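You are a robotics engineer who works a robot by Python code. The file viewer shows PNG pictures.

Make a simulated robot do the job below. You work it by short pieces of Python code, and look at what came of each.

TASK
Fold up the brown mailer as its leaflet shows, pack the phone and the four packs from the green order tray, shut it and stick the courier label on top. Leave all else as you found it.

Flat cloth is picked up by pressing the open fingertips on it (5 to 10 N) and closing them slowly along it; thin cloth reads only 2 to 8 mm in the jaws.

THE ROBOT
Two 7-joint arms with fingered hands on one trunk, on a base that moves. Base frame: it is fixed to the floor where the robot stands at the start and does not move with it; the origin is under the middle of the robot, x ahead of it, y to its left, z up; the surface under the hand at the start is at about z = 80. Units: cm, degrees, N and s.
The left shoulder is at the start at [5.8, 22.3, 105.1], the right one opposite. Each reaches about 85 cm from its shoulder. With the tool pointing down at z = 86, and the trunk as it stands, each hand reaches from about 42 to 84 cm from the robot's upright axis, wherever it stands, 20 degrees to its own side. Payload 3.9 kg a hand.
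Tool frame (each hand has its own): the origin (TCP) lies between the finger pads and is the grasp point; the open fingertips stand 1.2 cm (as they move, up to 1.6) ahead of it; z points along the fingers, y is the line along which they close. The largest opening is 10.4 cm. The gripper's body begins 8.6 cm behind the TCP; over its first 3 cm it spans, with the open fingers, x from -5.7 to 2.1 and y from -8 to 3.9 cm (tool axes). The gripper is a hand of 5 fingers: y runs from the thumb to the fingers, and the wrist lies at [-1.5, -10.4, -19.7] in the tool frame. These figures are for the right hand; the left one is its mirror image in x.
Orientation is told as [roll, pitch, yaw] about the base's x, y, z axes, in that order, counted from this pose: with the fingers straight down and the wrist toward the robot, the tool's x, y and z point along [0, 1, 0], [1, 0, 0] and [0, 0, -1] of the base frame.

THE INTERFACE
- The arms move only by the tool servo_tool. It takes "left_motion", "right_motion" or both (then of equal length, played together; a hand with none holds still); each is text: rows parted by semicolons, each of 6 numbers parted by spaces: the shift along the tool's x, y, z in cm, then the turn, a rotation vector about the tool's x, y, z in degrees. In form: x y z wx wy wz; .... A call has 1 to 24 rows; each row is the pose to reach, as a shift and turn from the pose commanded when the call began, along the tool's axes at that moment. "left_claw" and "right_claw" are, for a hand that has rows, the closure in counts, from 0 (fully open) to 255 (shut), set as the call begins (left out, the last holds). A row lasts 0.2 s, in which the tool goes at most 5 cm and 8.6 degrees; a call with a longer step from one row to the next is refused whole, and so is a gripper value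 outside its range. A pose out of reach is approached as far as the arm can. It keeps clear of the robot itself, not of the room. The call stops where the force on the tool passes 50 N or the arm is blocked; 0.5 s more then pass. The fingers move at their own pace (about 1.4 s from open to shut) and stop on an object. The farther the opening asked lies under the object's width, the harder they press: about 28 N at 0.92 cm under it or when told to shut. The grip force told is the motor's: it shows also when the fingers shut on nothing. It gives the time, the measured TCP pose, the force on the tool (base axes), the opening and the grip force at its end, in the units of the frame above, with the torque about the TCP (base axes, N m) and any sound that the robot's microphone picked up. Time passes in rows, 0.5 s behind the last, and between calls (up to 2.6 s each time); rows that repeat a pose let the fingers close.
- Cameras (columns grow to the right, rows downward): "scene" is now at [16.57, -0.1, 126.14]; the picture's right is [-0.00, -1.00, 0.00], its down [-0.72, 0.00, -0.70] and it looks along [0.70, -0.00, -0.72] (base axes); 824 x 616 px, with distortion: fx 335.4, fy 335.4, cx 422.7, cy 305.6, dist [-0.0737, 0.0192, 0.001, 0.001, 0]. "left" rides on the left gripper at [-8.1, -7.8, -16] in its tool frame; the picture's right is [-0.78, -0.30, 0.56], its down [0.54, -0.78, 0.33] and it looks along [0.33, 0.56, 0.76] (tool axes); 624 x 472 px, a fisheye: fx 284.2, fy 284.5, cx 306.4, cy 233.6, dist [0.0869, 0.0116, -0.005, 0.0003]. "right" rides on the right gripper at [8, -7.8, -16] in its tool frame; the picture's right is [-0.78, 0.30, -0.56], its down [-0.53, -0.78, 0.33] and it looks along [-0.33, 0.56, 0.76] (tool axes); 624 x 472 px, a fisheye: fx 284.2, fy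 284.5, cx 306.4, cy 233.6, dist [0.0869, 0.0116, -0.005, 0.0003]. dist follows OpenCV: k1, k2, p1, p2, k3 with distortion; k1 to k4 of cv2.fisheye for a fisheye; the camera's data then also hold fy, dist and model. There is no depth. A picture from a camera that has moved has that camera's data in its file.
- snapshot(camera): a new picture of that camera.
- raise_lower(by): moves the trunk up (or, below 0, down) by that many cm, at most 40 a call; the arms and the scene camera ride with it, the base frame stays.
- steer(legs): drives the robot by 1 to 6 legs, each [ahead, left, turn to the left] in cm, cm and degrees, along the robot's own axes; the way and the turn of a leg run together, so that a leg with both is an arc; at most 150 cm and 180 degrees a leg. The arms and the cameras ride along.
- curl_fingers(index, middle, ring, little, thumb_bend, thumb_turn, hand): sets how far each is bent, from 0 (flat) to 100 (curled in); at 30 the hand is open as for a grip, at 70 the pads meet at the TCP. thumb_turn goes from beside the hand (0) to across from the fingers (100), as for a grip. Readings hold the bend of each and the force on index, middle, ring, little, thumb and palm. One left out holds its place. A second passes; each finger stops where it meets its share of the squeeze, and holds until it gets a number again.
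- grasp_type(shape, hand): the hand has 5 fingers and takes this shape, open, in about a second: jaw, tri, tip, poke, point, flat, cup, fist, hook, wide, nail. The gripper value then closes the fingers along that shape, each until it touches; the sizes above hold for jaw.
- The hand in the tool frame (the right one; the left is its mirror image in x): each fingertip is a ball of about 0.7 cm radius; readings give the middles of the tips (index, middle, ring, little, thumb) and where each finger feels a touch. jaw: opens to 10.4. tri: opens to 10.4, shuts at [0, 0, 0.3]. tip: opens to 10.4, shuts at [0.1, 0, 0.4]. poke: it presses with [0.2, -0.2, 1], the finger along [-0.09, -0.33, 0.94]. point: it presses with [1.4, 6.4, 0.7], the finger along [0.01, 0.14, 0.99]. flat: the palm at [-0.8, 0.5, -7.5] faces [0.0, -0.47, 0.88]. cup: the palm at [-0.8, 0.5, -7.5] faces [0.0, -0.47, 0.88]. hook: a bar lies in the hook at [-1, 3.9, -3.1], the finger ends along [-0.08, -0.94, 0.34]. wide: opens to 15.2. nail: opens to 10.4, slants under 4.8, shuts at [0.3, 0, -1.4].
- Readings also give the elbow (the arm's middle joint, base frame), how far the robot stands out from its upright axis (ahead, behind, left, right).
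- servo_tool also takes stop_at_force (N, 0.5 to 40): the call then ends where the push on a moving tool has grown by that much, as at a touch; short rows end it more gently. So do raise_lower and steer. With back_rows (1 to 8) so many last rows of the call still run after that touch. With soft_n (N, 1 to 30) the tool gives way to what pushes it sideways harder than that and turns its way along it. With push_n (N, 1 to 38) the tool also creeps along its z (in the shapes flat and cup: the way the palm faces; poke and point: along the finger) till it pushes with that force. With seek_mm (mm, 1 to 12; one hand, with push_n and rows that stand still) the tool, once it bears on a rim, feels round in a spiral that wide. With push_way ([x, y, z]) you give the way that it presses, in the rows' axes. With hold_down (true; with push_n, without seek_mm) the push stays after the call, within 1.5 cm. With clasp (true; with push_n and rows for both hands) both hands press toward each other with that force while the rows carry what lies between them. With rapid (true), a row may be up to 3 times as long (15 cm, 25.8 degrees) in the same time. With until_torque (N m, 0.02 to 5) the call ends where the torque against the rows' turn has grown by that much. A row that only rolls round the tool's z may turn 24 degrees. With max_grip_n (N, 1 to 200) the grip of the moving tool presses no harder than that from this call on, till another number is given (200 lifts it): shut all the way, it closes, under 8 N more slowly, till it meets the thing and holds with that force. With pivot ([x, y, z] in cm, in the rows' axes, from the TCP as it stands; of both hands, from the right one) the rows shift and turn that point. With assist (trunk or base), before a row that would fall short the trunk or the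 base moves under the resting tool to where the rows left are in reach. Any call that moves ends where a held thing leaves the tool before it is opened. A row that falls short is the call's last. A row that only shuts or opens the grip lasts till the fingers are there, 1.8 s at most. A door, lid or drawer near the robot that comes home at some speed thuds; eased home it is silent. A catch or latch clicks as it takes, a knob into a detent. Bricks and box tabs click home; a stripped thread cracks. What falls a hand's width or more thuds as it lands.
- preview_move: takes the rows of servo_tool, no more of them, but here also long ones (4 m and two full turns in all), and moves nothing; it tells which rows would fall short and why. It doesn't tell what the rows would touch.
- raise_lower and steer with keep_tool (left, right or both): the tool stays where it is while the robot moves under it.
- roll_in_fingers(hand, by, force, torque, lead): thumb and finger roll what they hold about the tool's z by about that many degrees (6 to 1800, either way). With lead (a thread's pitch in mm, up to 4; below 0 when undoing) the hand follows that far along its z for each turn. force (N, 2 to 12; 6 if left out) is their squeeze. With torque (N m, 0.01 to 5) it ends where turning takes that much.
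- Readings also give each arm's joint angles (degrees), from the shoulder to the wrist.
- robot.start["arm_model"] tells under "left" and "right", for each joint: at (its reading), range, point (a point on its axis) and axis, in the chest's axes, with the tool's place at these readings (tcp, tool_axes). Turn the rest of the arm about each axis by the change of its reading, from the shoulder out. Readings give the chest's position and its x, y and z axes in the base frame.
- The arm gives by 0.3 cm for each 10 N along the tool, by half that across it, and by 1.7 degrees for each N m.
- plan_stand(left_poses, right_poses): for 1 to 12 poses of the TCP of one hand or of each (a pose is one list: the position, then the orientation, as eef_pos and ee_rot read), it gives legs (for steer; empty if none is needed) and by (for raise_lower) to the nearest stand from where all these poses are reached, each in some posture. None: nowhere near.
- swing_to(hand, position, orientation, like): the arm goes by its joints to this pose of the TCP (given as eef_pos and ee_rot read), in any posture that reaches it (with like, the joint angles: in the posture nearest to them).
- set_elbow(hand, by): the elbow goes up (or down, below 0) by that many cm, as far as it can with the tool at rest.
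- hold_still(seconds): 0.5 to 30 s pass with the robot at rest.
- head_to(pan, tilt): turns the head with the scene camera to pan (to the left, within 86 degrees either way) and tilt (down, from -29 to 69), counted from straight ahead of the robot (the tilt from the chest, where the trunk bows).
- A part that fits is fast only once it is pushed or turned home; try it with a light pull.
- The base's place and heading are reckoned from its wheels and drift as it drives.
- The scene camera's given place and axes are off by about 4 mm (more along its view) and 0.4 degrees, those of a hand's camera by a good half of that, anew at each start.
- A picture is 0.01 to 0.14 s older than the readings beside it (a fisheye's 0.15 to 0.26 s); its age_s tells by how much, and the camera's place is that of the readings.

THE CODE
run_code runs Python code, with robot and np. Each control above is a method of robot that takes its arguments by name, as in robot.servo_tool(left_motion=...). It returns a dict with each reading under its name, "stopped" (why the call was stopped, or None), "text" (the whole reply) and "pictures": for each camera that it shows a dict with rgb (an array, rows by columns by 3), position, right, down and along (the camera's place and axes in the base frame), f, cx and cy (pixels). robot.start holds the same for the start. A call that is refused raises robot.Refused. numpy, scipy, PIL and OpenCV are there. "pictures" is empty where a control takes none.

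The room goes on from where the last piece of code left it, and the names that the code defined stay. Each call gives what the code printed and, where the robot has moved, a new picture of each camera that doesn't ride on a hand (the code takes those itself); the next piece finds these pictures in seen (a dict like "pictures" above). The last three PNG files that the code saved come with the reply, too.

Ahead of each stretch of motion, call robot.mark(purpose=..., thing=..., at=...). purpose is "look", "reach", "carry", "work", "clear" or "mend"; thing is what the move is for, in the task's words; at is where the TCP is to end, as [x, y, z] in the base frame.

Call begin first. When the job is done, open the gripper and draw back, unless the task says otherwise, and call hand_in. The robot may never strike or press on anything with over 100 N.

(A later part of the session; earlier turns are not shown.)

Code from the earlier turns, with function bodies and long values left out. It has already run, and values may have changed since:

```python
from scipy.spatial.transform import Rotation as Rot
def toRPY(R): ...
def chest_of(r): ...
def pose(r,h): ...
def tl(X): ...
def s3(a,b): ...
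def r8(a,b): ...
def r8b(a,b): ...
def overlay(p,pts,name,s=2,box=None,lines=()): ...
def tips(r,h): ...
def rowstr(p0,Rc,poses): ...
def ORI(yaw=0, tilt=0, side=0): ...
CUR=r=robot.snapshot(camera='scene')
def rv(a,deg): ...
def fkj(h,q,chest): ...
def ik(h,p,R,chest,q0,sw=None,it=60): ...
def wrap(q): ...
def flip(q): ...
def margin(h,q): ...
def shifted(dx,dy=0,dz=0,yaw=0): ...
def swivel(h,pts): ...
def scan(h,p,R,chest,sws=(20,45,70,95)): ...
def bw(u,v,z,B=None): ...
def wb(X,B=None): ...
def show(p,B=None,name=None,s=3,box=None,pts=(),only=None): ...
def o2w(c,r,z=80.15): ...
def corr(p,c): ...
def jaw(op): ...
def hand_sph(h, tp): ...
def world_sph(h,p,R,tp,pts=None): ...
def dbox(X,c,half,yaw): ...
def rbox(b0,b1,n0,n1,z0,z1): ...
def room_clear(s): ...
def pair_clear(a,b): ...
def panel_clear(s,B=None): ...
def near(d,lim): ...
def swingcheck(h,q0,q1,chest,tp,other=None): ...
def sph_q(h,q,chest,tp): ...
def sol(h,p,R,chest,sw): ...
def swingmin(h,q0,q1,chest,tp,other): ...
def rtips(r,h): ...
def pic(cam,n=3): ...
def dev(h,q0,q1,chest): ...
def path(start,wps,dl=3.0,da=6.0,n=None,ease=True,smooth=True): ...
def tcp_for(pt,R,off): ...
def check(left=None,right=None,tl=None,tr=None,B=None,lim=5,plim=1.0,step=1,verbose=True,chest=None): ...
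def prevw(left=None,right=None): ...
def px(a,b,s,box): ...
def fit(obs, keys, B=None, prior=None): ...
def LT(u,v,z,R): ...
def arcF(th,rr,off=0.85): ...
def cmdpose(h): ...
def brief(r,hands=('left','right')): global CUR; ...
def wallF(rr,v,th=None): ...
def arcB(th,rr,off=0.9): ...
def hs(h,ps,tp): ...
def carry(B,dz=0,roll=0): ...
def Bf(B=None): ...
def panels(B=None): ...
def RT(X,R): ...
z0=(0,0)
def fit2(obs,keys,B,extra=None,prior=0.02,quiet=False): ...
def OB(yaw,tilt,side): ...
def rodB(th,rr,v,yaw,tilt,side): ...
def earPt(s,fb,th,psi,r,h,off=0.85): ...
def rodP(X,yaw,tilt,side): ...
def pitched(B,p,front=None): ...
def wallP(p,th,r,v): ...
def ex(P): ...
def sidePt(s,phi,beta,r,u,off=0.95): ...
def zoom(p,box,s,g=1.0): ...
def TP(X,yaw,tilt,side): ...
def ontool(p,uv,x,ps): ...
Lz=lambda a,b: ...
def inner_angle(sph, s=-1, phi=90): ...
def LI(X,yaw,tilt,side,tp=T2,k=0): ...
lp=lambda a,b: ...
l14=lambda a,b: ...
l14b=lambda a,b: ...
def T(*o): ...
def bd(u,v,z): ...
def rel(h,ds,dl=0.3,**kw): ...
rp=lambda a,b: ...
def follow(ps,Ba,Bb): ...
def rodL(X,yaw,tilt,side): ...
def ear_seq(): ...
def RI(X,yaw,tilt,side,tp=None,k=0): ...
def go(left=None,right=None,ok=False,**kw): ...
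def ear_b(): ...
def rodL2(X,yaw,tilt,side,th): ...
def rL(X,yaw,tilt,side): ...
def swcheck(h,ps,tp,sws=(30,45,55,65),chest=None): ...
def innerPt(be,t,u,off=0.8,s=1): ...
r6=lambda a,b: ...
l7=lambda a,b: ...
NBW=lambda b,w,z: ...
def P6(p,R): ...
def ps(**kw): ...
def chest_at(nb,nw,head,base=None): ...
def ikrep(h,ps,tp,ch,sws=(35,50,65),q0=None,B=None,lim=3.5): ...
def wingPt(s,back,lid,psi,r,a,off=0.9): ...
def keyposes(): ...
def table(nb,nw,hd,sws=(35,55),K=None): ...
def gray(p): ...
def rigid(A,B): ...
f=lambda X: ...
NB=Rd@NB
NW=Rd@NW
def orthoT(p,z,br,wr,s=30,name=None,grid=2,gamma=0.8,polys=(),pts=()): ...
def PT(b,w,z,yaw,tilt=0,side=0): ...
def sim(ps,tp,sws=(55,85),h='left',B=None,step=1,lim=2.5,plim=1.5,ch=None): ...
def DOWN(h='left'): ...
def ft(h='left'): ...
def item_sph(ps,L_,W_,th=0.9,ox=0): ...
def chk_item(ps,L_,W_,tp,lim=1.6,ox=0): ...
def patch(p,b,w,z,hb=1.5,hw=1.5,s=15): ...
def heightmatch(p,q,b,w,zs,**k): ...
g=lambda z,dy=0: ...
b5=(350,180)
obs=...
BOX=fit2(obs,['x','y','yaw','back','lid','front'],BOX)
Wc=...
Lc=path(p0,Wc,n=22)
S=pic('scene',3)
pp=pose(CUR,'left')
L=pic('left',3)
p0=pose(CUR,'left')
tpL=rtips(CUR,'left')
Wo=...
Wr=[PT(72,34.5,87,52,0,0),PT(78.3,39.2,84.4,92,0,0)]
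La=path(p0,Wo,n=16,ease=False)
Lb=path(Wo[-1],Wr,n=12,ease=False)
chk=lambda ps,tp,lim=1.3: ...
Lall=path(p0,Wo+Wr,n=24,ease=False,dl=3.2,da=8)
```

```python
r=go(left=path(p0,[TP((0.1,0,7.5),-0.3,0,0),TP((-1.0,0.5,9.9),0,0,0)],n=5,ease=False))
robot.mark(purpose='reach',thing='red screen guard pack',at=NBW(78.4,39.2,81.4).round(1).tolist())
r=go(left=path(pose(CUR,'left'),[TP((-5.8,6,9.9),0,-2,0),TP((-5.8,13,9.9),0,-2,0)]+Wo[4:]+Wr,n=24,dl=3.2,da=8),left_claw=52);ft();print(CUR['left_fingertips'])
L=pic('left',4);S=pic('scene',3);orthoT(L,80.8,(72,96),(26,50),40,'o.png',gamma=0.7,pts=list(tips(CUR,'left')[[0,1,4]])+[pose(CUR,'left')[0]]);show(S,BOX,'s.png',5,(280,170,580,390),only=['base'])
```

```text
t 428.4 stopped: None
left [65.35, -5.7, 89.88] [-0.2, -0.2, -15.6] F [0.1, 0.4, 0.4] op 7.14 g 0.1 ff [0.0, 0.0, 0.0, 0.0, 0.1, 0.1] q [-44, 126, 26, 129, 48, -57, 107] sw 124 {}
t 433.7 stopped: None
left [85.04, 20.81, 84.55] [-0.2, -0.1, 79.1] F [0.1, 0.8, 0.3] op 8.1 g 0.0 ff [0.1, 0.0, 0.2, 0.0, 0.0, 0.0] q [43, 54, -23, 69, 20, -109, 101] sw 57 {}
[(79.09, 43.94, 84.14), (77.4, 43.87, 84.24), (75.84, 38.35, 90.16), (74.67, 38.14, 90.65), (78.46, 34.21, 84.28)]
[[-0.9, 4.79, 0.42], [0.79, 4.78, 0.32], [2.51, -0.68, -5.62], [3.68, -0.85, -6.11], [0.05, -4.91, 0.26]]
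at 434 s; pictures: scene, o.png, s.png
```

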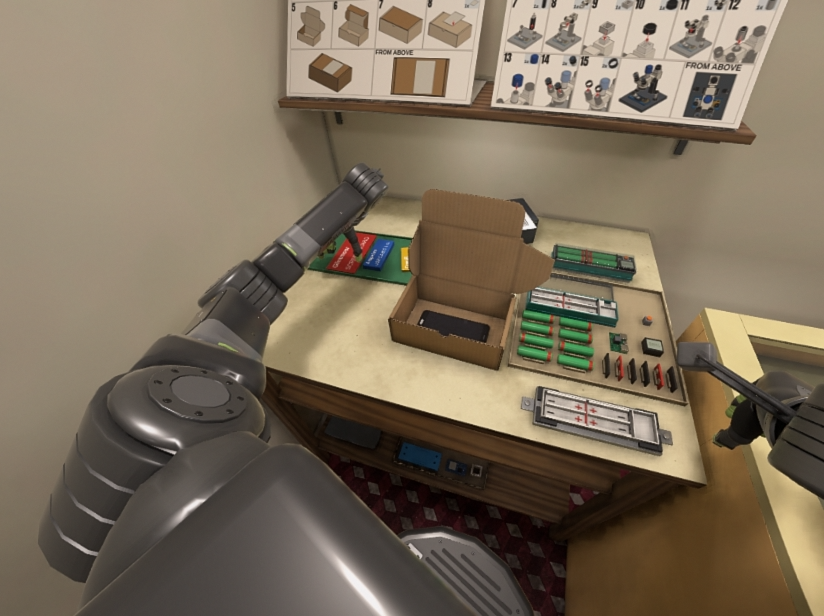

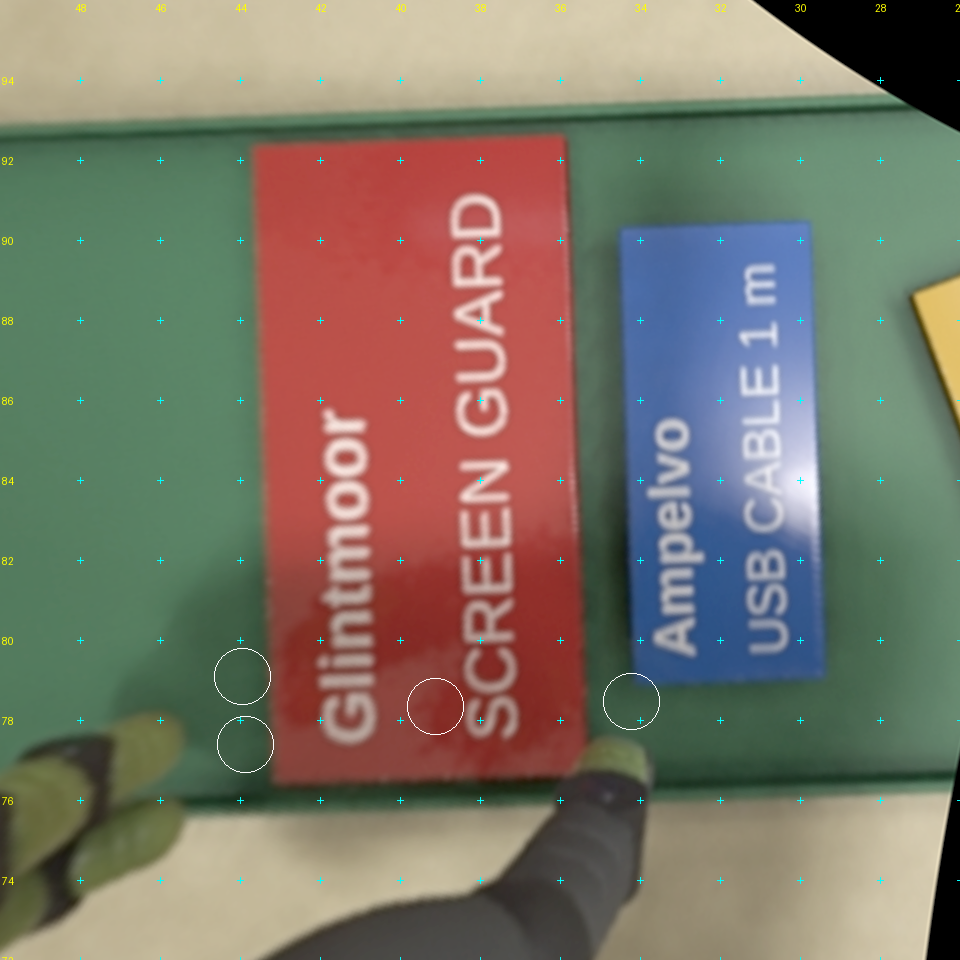

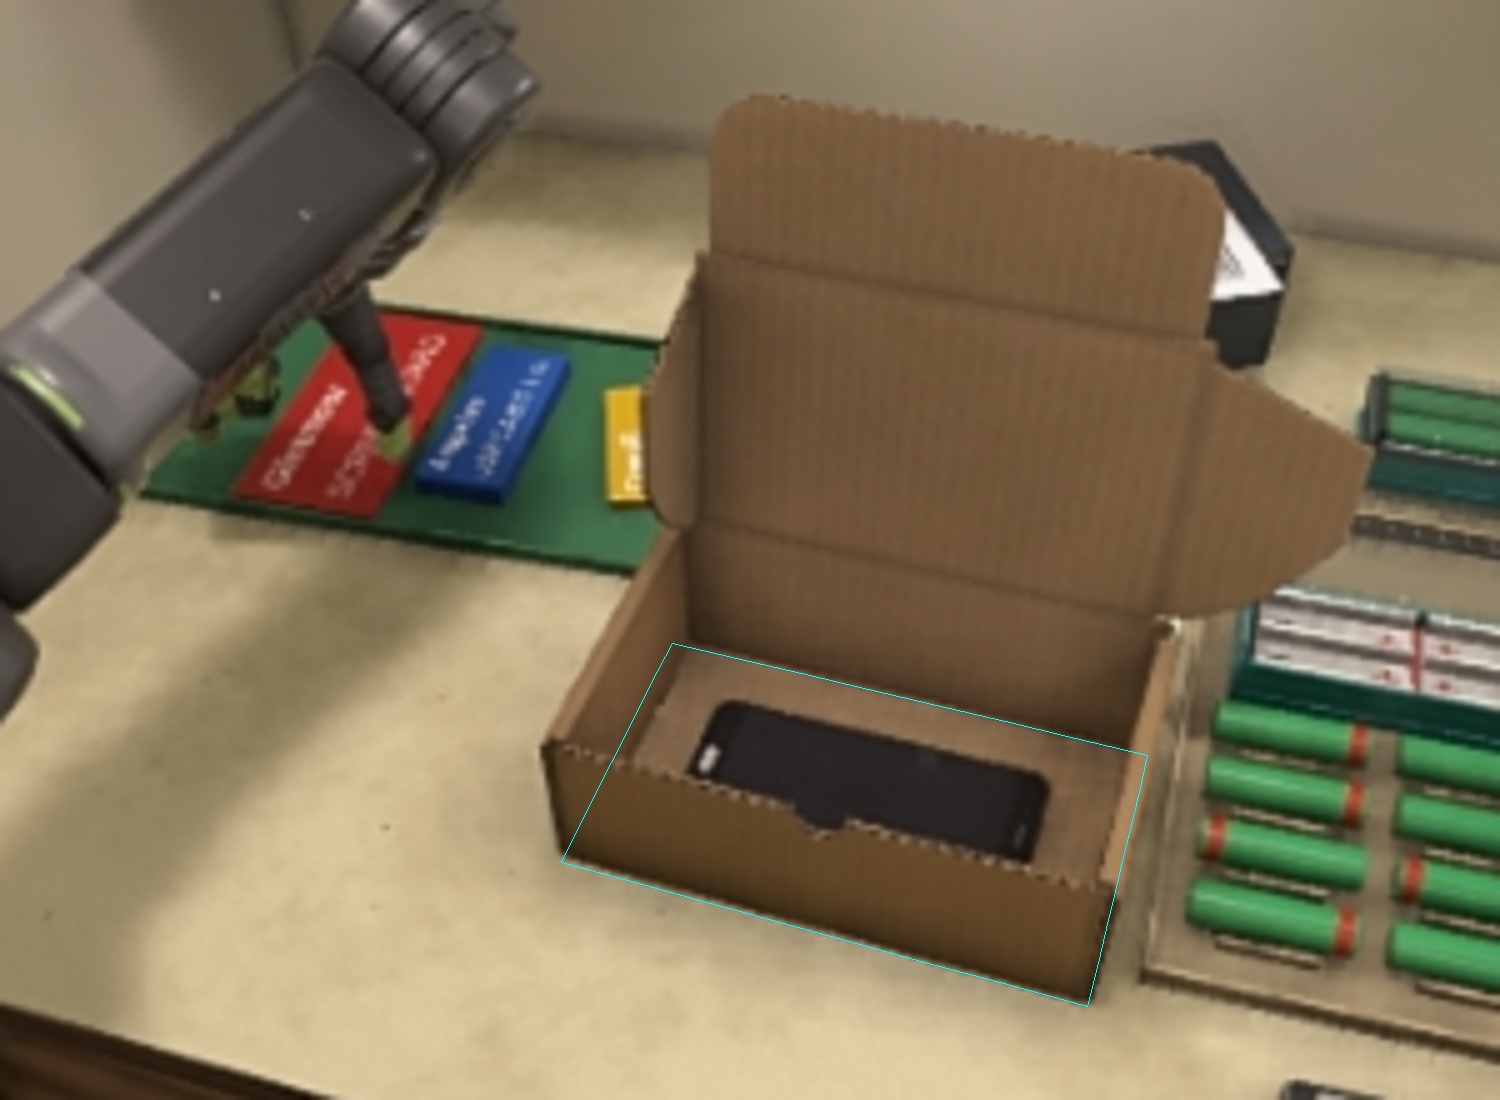

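```python
g=lambda z:PT(78.05,39.4,z,92,0.4,-0.5)
r=go(left=path(pose(CUR,'left'),[g(82.4),g(81.1)],n=9,ease=False),stop_at_force=3.0);ft()
pp=pose(CUR,'left')
r=go(left=[pp]*3,keep=True,prev=False,push_n=4,push_way=DOWN());ft()
pp=pose(CUR,'left')
r=go(left=[pp]*6,keep=True,prev=False,left_claw=130,max_grip_n=8);ft();print(CUR['left_fingertips'])
L=pic('left',3);zoom(L,(200,130,520,400),4,0.7).save('l.png')
```

```text
t 436.2 stopped: stopped in row 9 (left hand): the force on the tool changed by as much as was asked; the commanded pose now lies on the row's line, as far along as the tool got
left [85.04, 21.28, 81.44] [0.0, -0.7, 79.6] F [0.4, 0.3, 0.6] op 8.11 g 0.1 ff [0.1, 0.1, 0.0, 0.0, 0.0, 0.0] q [40, 53, -23, 67, 19, -106, 102] sw 58 {'table': 0.4}
[(78.94, 44.41, 81.08), (77.25, 44.33, 81.18), (75.76, 38.73, 87.05), (74.6, 38.5, 87.54), (78.39, 34.67, 81.12)]
t 437.0 stopped: None
left [85.0, 21.24, 81.4] [-0.1, -0.8, 79.4] F [-0.07, -0.13, 2.99] op 8.13 g 0.1 ff [0.1, 4.5, 0.0, 0.0, 0.3, 0.1] q [40, 53, -23, 66, 18, -106, 102] sw 58 {'table': 0.3}
  > left_touch: [-, [1.09, 4.96, 1.22], -, -, [-0.2, -5.36, 0.99]]
[(78.93, 44.36, 81.05), (77.18, 44.36, 81.05), (75.72, 38.68, 87.01), (74.56, 38.45, 87.49), (78.4, 34.58, 81.06)]
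t 438.4 stopped: None
left [84.96, 21.13, 81.51] [-0.1, -0.8, 79.5] F [-0.33, -0.16, 5.03] op 6.96 g 5.2 ff [3.0, 3.0, 0.0, 0.1, 6.0, 0.0] q [40, 53, -23, 67, 18, -106, 102] sw 58 {'table': 0.4}
  > left_touch: [[-0.88, 3.8, 0.73], [1.02, 4.01, 0.96], -, -, [0.03, -3.91, 0.62]]
[(78.92, 43.69, 81.15), (77.09, 43.71, 81.13), (75.67, 38.54, 87.67), (74.67, 38.39, 88.12), (78.36, 34.96, 81.19)]
[[-0.89, 4.24, 0.42], [0.93, 4.33, 0.44], [2.55, -0.69, -6.17], [3.55, -0.79, -6.63], [0.01, -4.46, 0.26]]
at 438 s; pictures: scene, l.png
```

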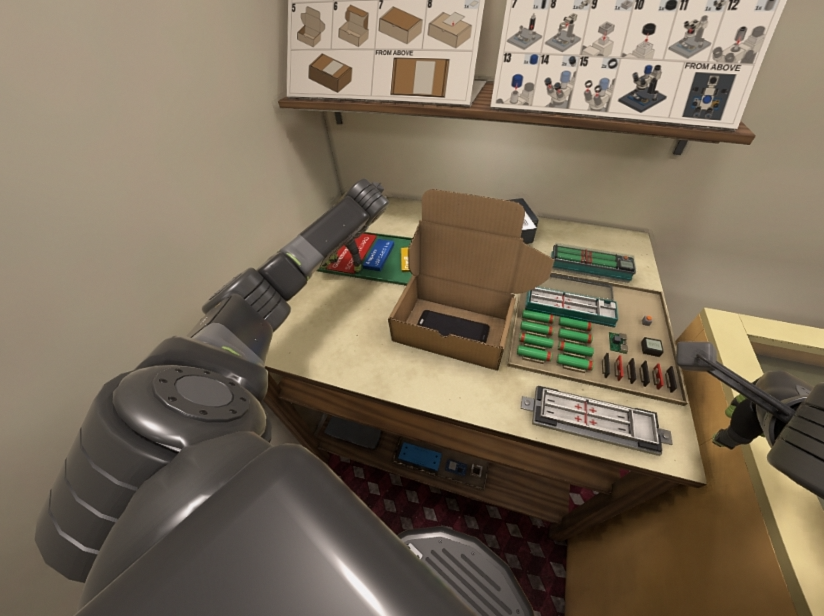

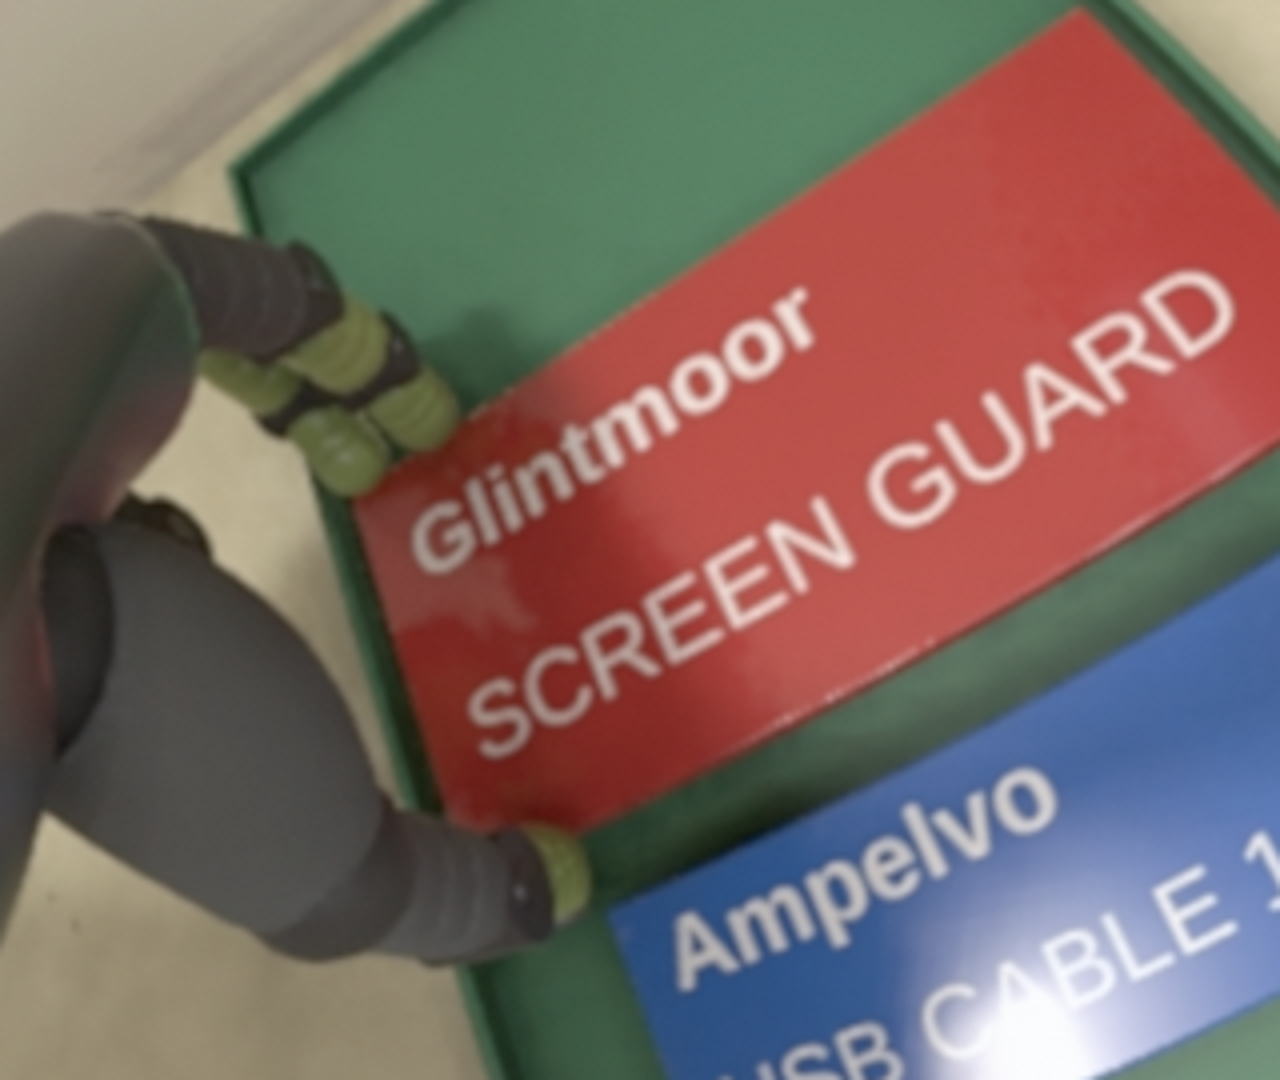

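```python
pp=pose(CUR,'left');R=pp[1]
rows=[(pp[0]+db*NB+dw*NW+[0,0,dz],R) for db,dw,dz in [(0,0,0.6),(0,0,1.3),(-0.6,0.2,1.6),(-2.0,0.8,1.6),(-3.5,1.4,1.5),(-4.5,1.8,1.25),(-4.5,1.8,1.05)]]
robot.mark(purpose='work',thing='red screen guard pack (prop it on the rim)',at=rows[-1][0].round(1).tolist())
r=go(left=rows,keep=True,prev=True,ok=True);ft();print(CUR['left_fingertips'])
L=pic('left',3);S=pic('scene',3);zoom(L,(200,130,520,400),4,0.7).save('l.png');zoom(S,(280,200,420,310),10,0.7).save('s.png')
```

```text
t 439.6 stopped: stopped in row 4 (left hand): the held thing left the tool; the commanded pose is now the measured one
left [84.78, 21.1, 82.35] [0.0, -0.7, 79.5] F [-0.1, -0.6, 1.1] op 4.22 g 8.3 ff [0.0, 0.0, 0.0, 0.0, 0.0, 0.0] q [40, 53, -22, 68, 19, -107, 102] sw 57 {'table': 1.4}
[(78.86, 42.11, 82.18), (77.02, 42.07, 82.06), (75.54, 38.68, 88.83), (74.34, 38.53, 89.3), (78.19, 37.18, 82.18)]
[[-0.94, 2.73, 0.2], [0.9, 2.76, 0.32], [2.51, -0.49, -6.49], [3.72, -0.58, -6.96], [-0.08, -2.17, 0.14]]
at 440 s; pictures: scene, l.png, s.png
```

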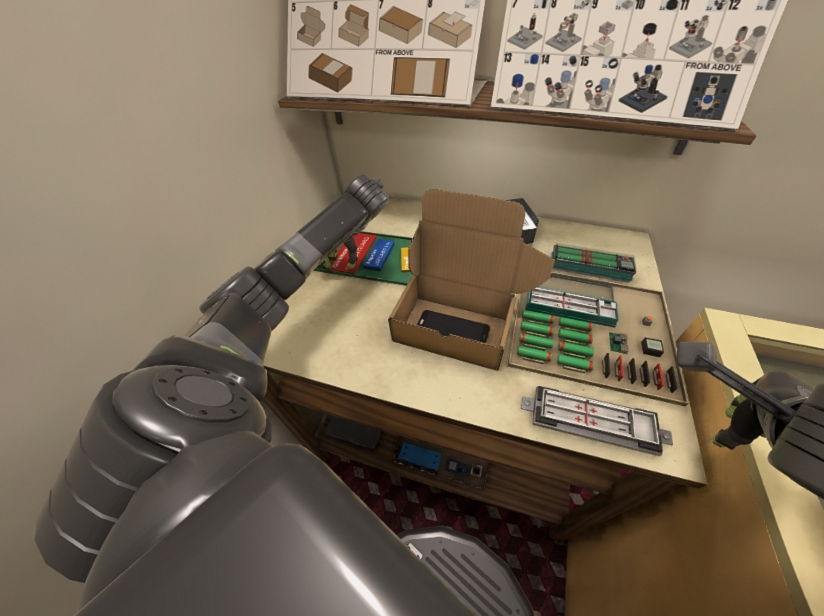

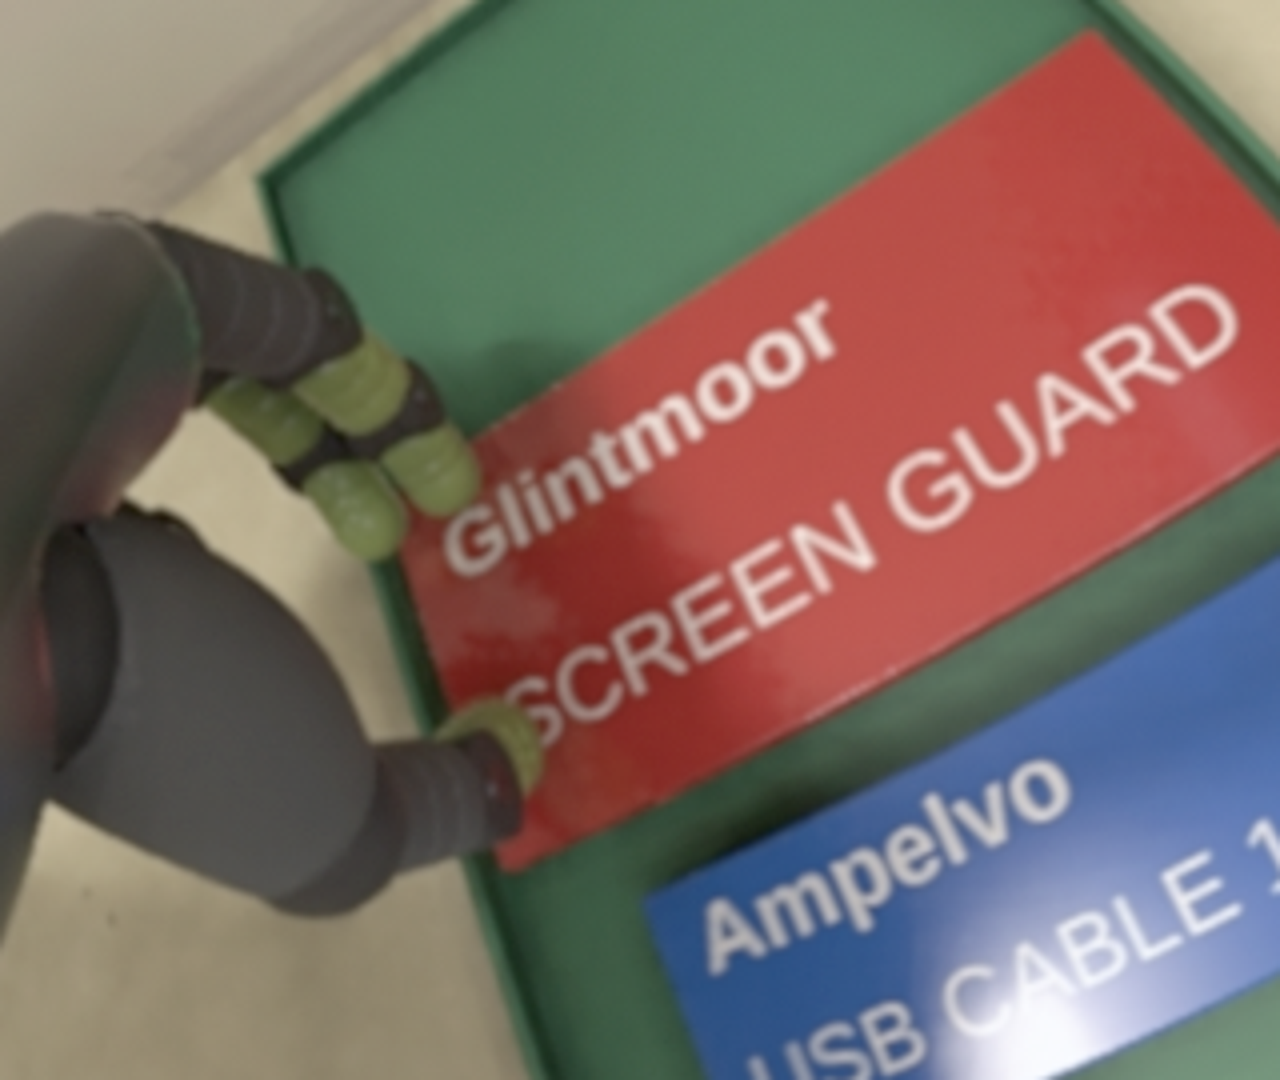

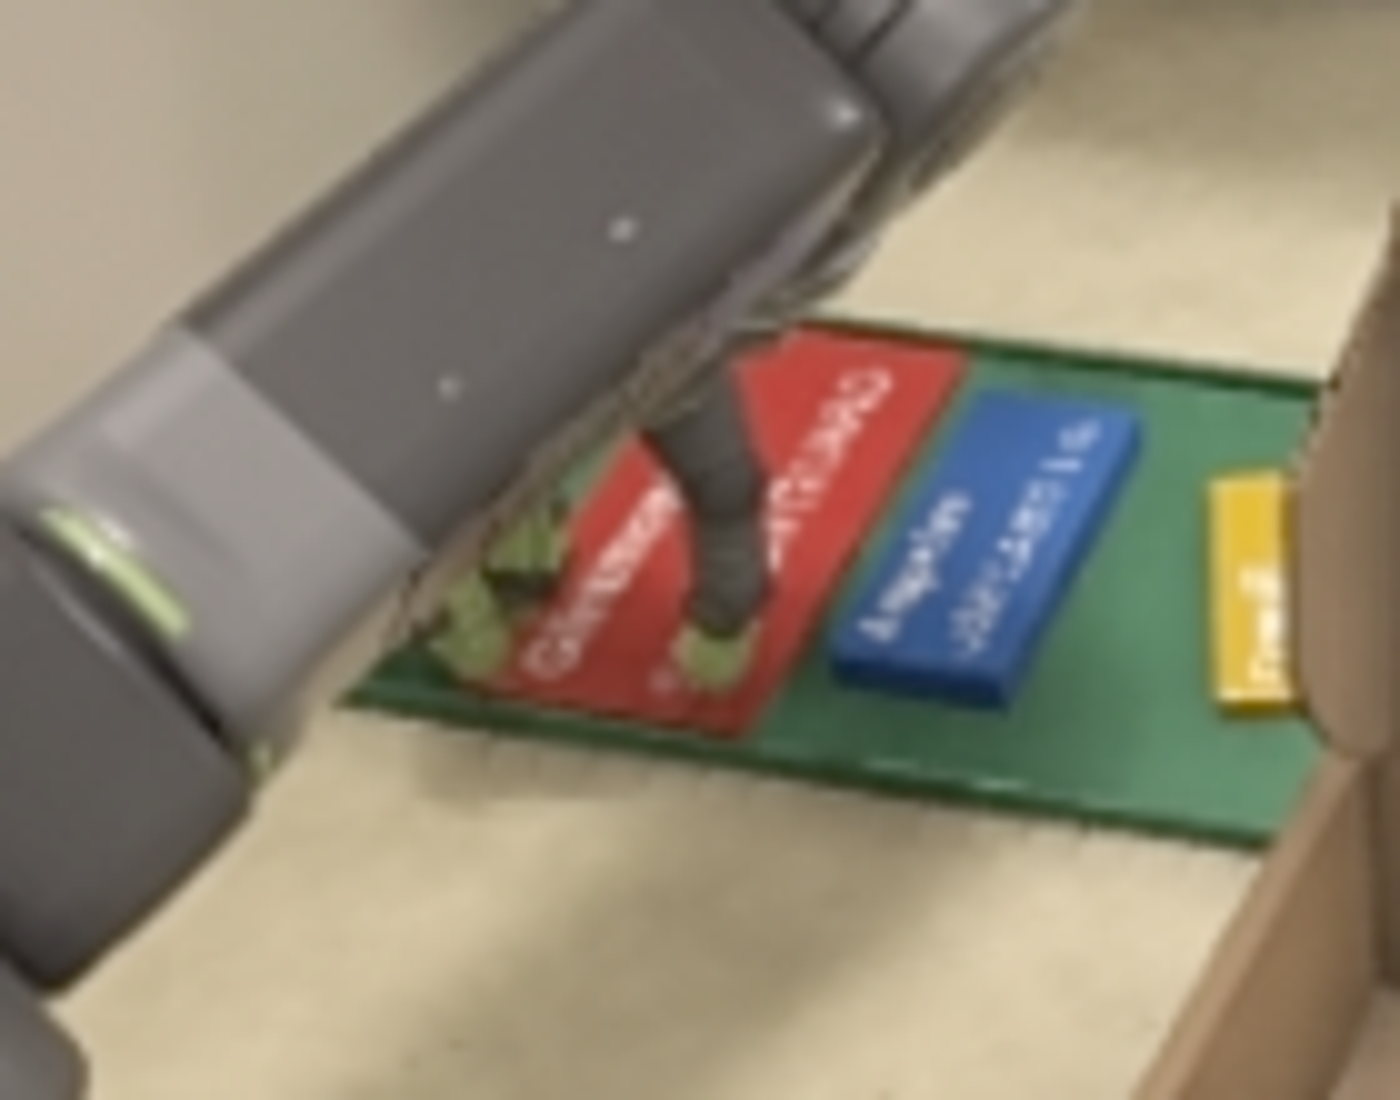

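```python
robot.mark(purpose='mend',thing='red screen guard pack',at=NBW(78,43.8,80.5).round(1).tolist())
r=go(left=path(pose(CUR,'left'),[PT(78.05,43.6,82.6,92,0,-0.5)],n=4))
r=robot.curl_fingers(hand='left',index=77,middle=77,thumb_bend=8,thumb_turn=100)
r=robot.hold_still(seconds=0.8);brief(r,['left']);ft();print(CUR['left_fingertips'],CUR['left_bend'])
L=pic('left',3);S=pic('scene',6);zoom(L,(150,130,520,440),4,0.7).save('l.png');zoom(S,(290,200,400,290),13,0.6).save('s.png')
```

```text
t 441.3 stopped: None
left [85.73, 25.19, 82.66] [-0.4, 0.1, 79.0] F [0.5, 0.5, 0.3] op 4.93 g 0.0 ff [0.0, 0.0, 0.0, 0.1, 0.0, 0.0] q [39, 57, -20, 65, 20, -102, 98] sw 59 {'table': 1.5}
t 443.5 stopped: None
left [85.74, 25.22, 82.67] [-0.4, 0.0, 79.0] F [0.38, -0.08, -0.03] op 5.85 g 0.1 ff [0.0, 0.1, 0.1, 0.0, 0.1, 0.0] q [39, 57, -20, 65, 20, -102, 98] sw 59 {'table': 2.2}
[(78.64, 43.88, 82.94), (76.88, 43.96, 83.17), (75.55, 42.7, 88.17), (74.42, 42.64, 88.82), (78.45, 36.51, 82.95)]
[[-0.6, 0.29, -0.27], [1.16, 0.42, -0.51], [2.49, -0.8, -5.52], [3.62, -0.82, -6.18], [-0.18, -7.07, -0.28]] [74.0, 73.0, 95.0, 96.0, 21.0, 96.0]
at 443 s; pictures: scene, l.png, s.png
```

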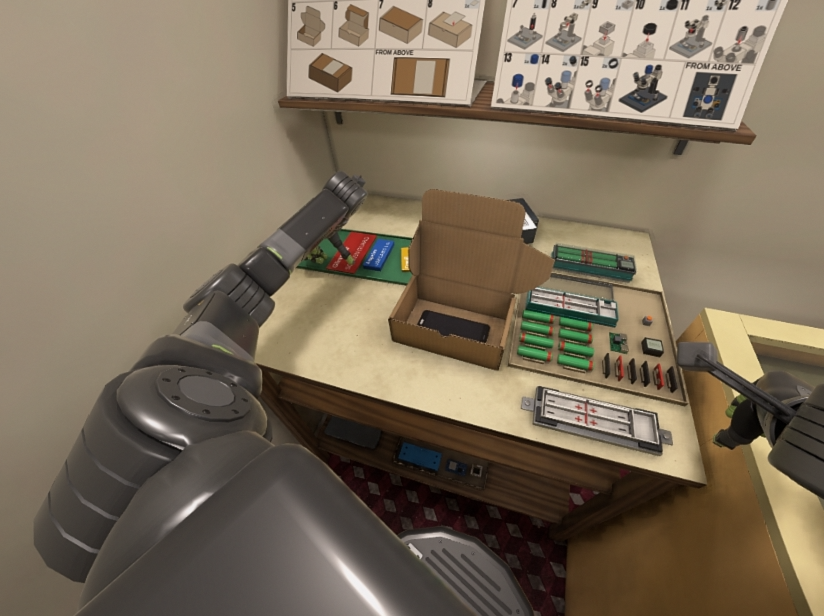

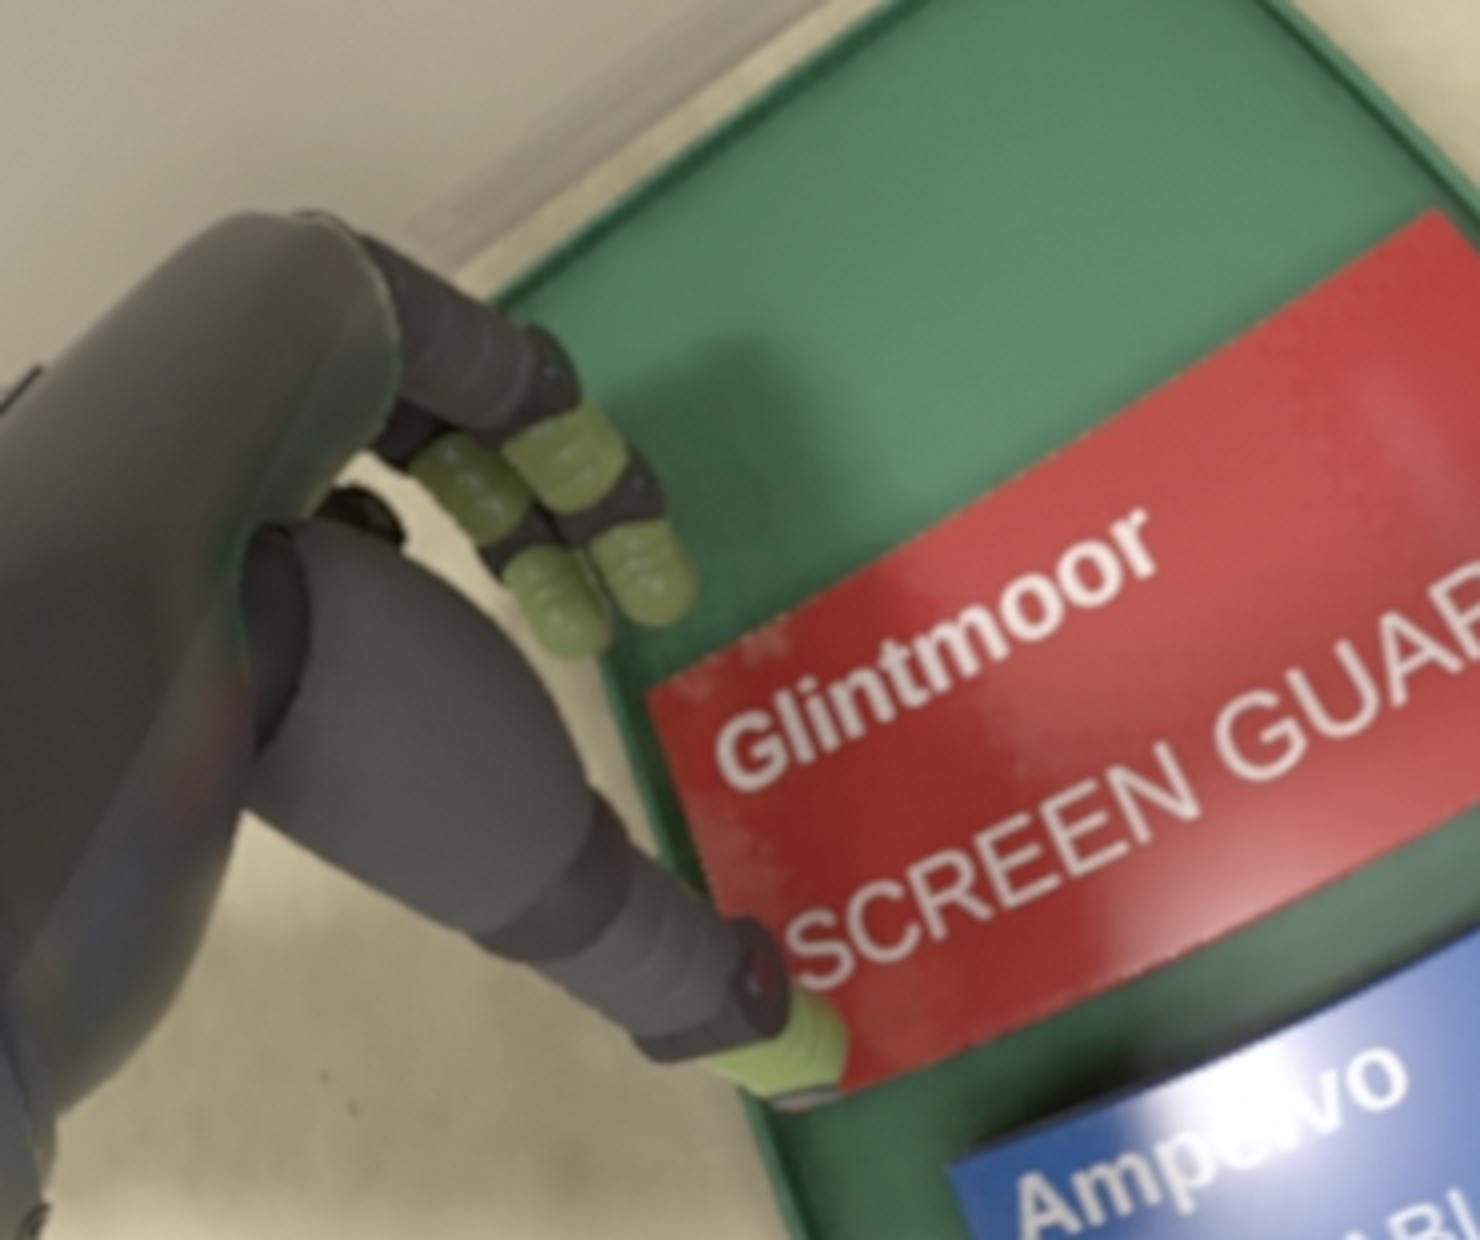

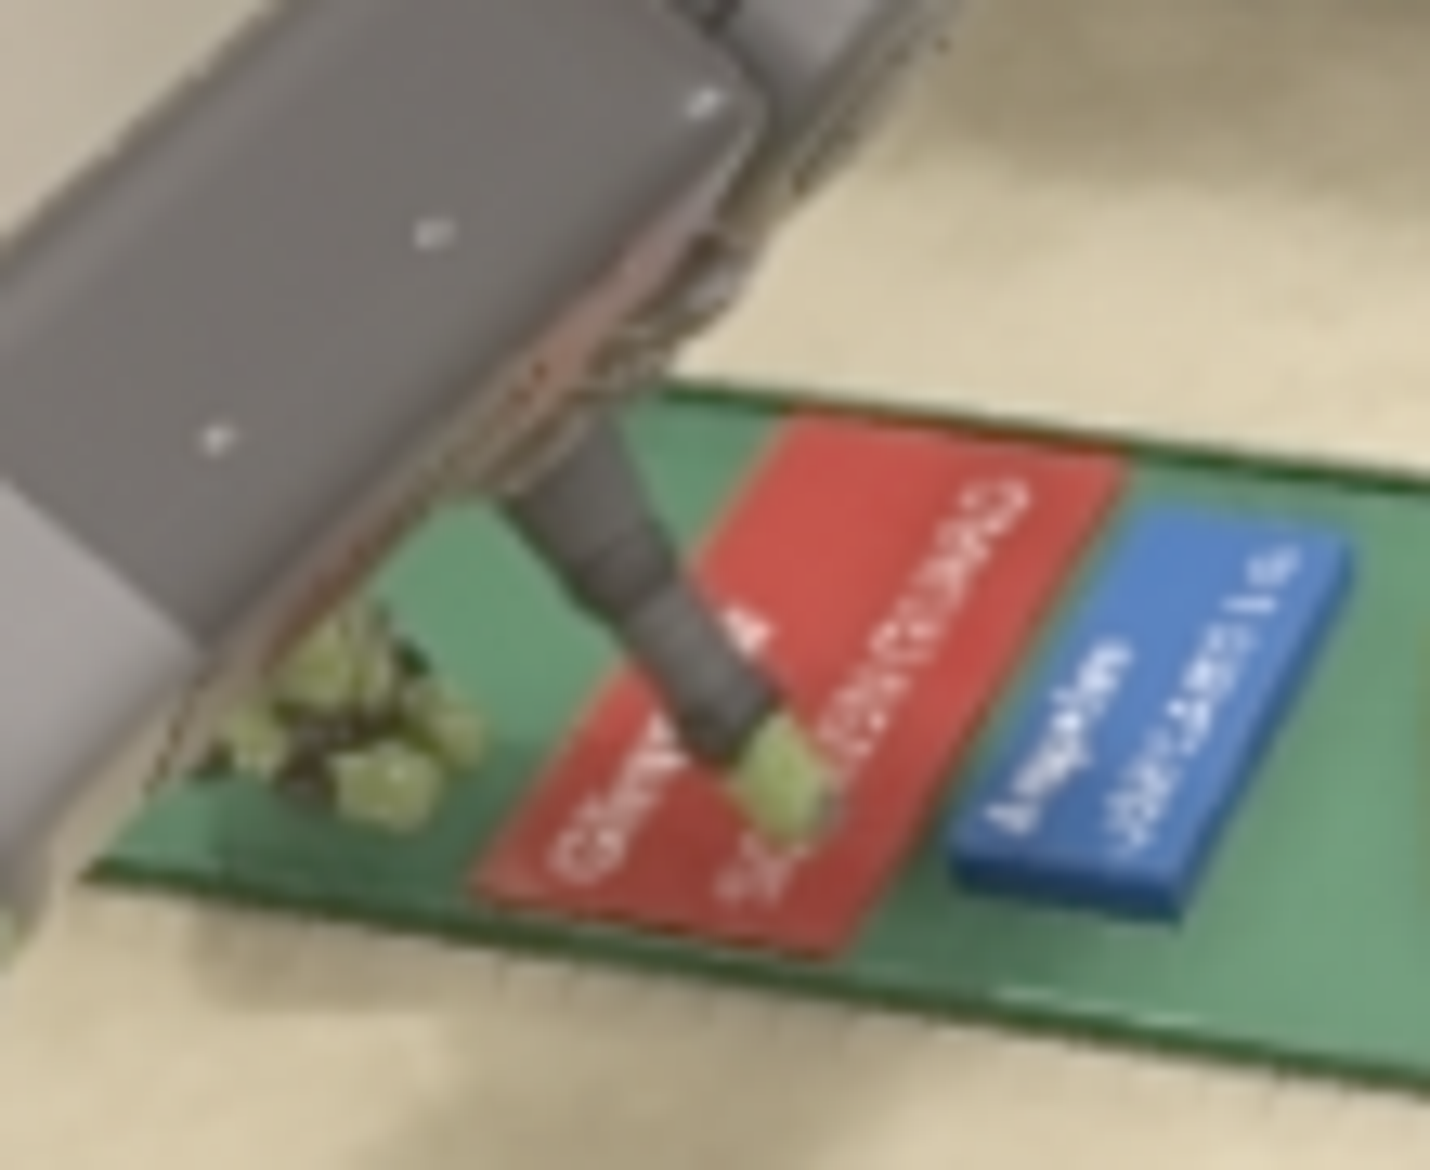

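```python
LX=L;TX=rtips(CUR,'left')
r=robot.grasp_type(shape='nail',hand='left');brief(r,['left']);print(CUR['left_fingertips'],CUR['left_bend'])
r=go(left=path(pose(CUR,'left'),[PT(78.3,42.2,82.4,92,0,0)],n=5),left_claw=172);print(CUR['left_fingertips'],CUR['left_bend'])
LN=pic('left',3);zoom(LN,(150,130,520,440),4,0.7).save('o.png')
r=robot.curl_fingers(hand='left',thumb_bend=0);brief(r,['left']);ft();print(CUR['left_fingertips'],CUR['left_bend'])
L=pic('left',3);S=pic('scene',6);zoom(L,(150,130,520,440),4,0.7).save('l.png');zoom(S,(290,200,400,290),13,0.6).save('s.png')
```

```text
t 444.4 stopped: None
left [85.74, 25.22, 82.68] [-0.5, 0.0, 79.0] F [0.6, 0.2, 0.0] op 10.0 g 0.1 ff [0.0, 0.1, 0.0, 0.0, 0.1, 0.0] q [39, 57, -20, 65, 20, -102, 98] sw 59 {'table': 1.6}
[[-0.08, 5.43, 0.37], [0.94, -0.55, -4.52], [2.49, -0.8, -5.52], [3.62, -0.82, -6.18], [-0.08, -6.0, 0.1]] [33.0, 92.0, 95.0, 96.0, 30.0, 97.0]
t 445.9 stopped: None
left [85.7, 23.83, 82.27] [0.2, 0.1, 79.6] F [1.2, 0.4, 0.5] op 3.81 g 4.0 ff [0.0, 0.0, 0.0, 0.1, 0.0, 0.0] q [40, 55, -21, 64, 19, -104, 99] sw 58 {}
[[-0.28, 2.42, -1.45], [0.79, -0.41, -4.66], [2.46, -0.69, -5.65], [3.62, -0.82, -6.18], [-0.08, -2.73, -1.48]] [69.0, 93.0, 95.0, 96.0, 43.0, 100.0]
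t 447.3 stopped: None
left [85.7, 23.85, 82.28] [0.2, 0.1, 79.6] F [0.27, -0.12, 0.11] op 4.9 g 0.0 ff [0.0, 0.0, 0.0, 0.1, 0.0, 0.0] q [40, 55, -21, 64, 19, -104, 99] sw 58 {'table': 2.0}
[(78.45, 44.36, 83.65), (77.4, 41.87, 87.07), (75.88, 41.46, 88.05), (74.78, 41.31, 88.52), (77.77, 37.99, 82.74)]
[[-0.22, 2.12, -1.37], [0.95, -0.33, -4.79], [2.49, -0.68, -5.76], [3.59, -0.78, -6.23], [0.72, -4.21, -0.45]] [71.0, 94.0, 96.0, 97.0, 38.0, 100.0]
at 447 s; pictures: scene, o.png, l.png, s.png
```

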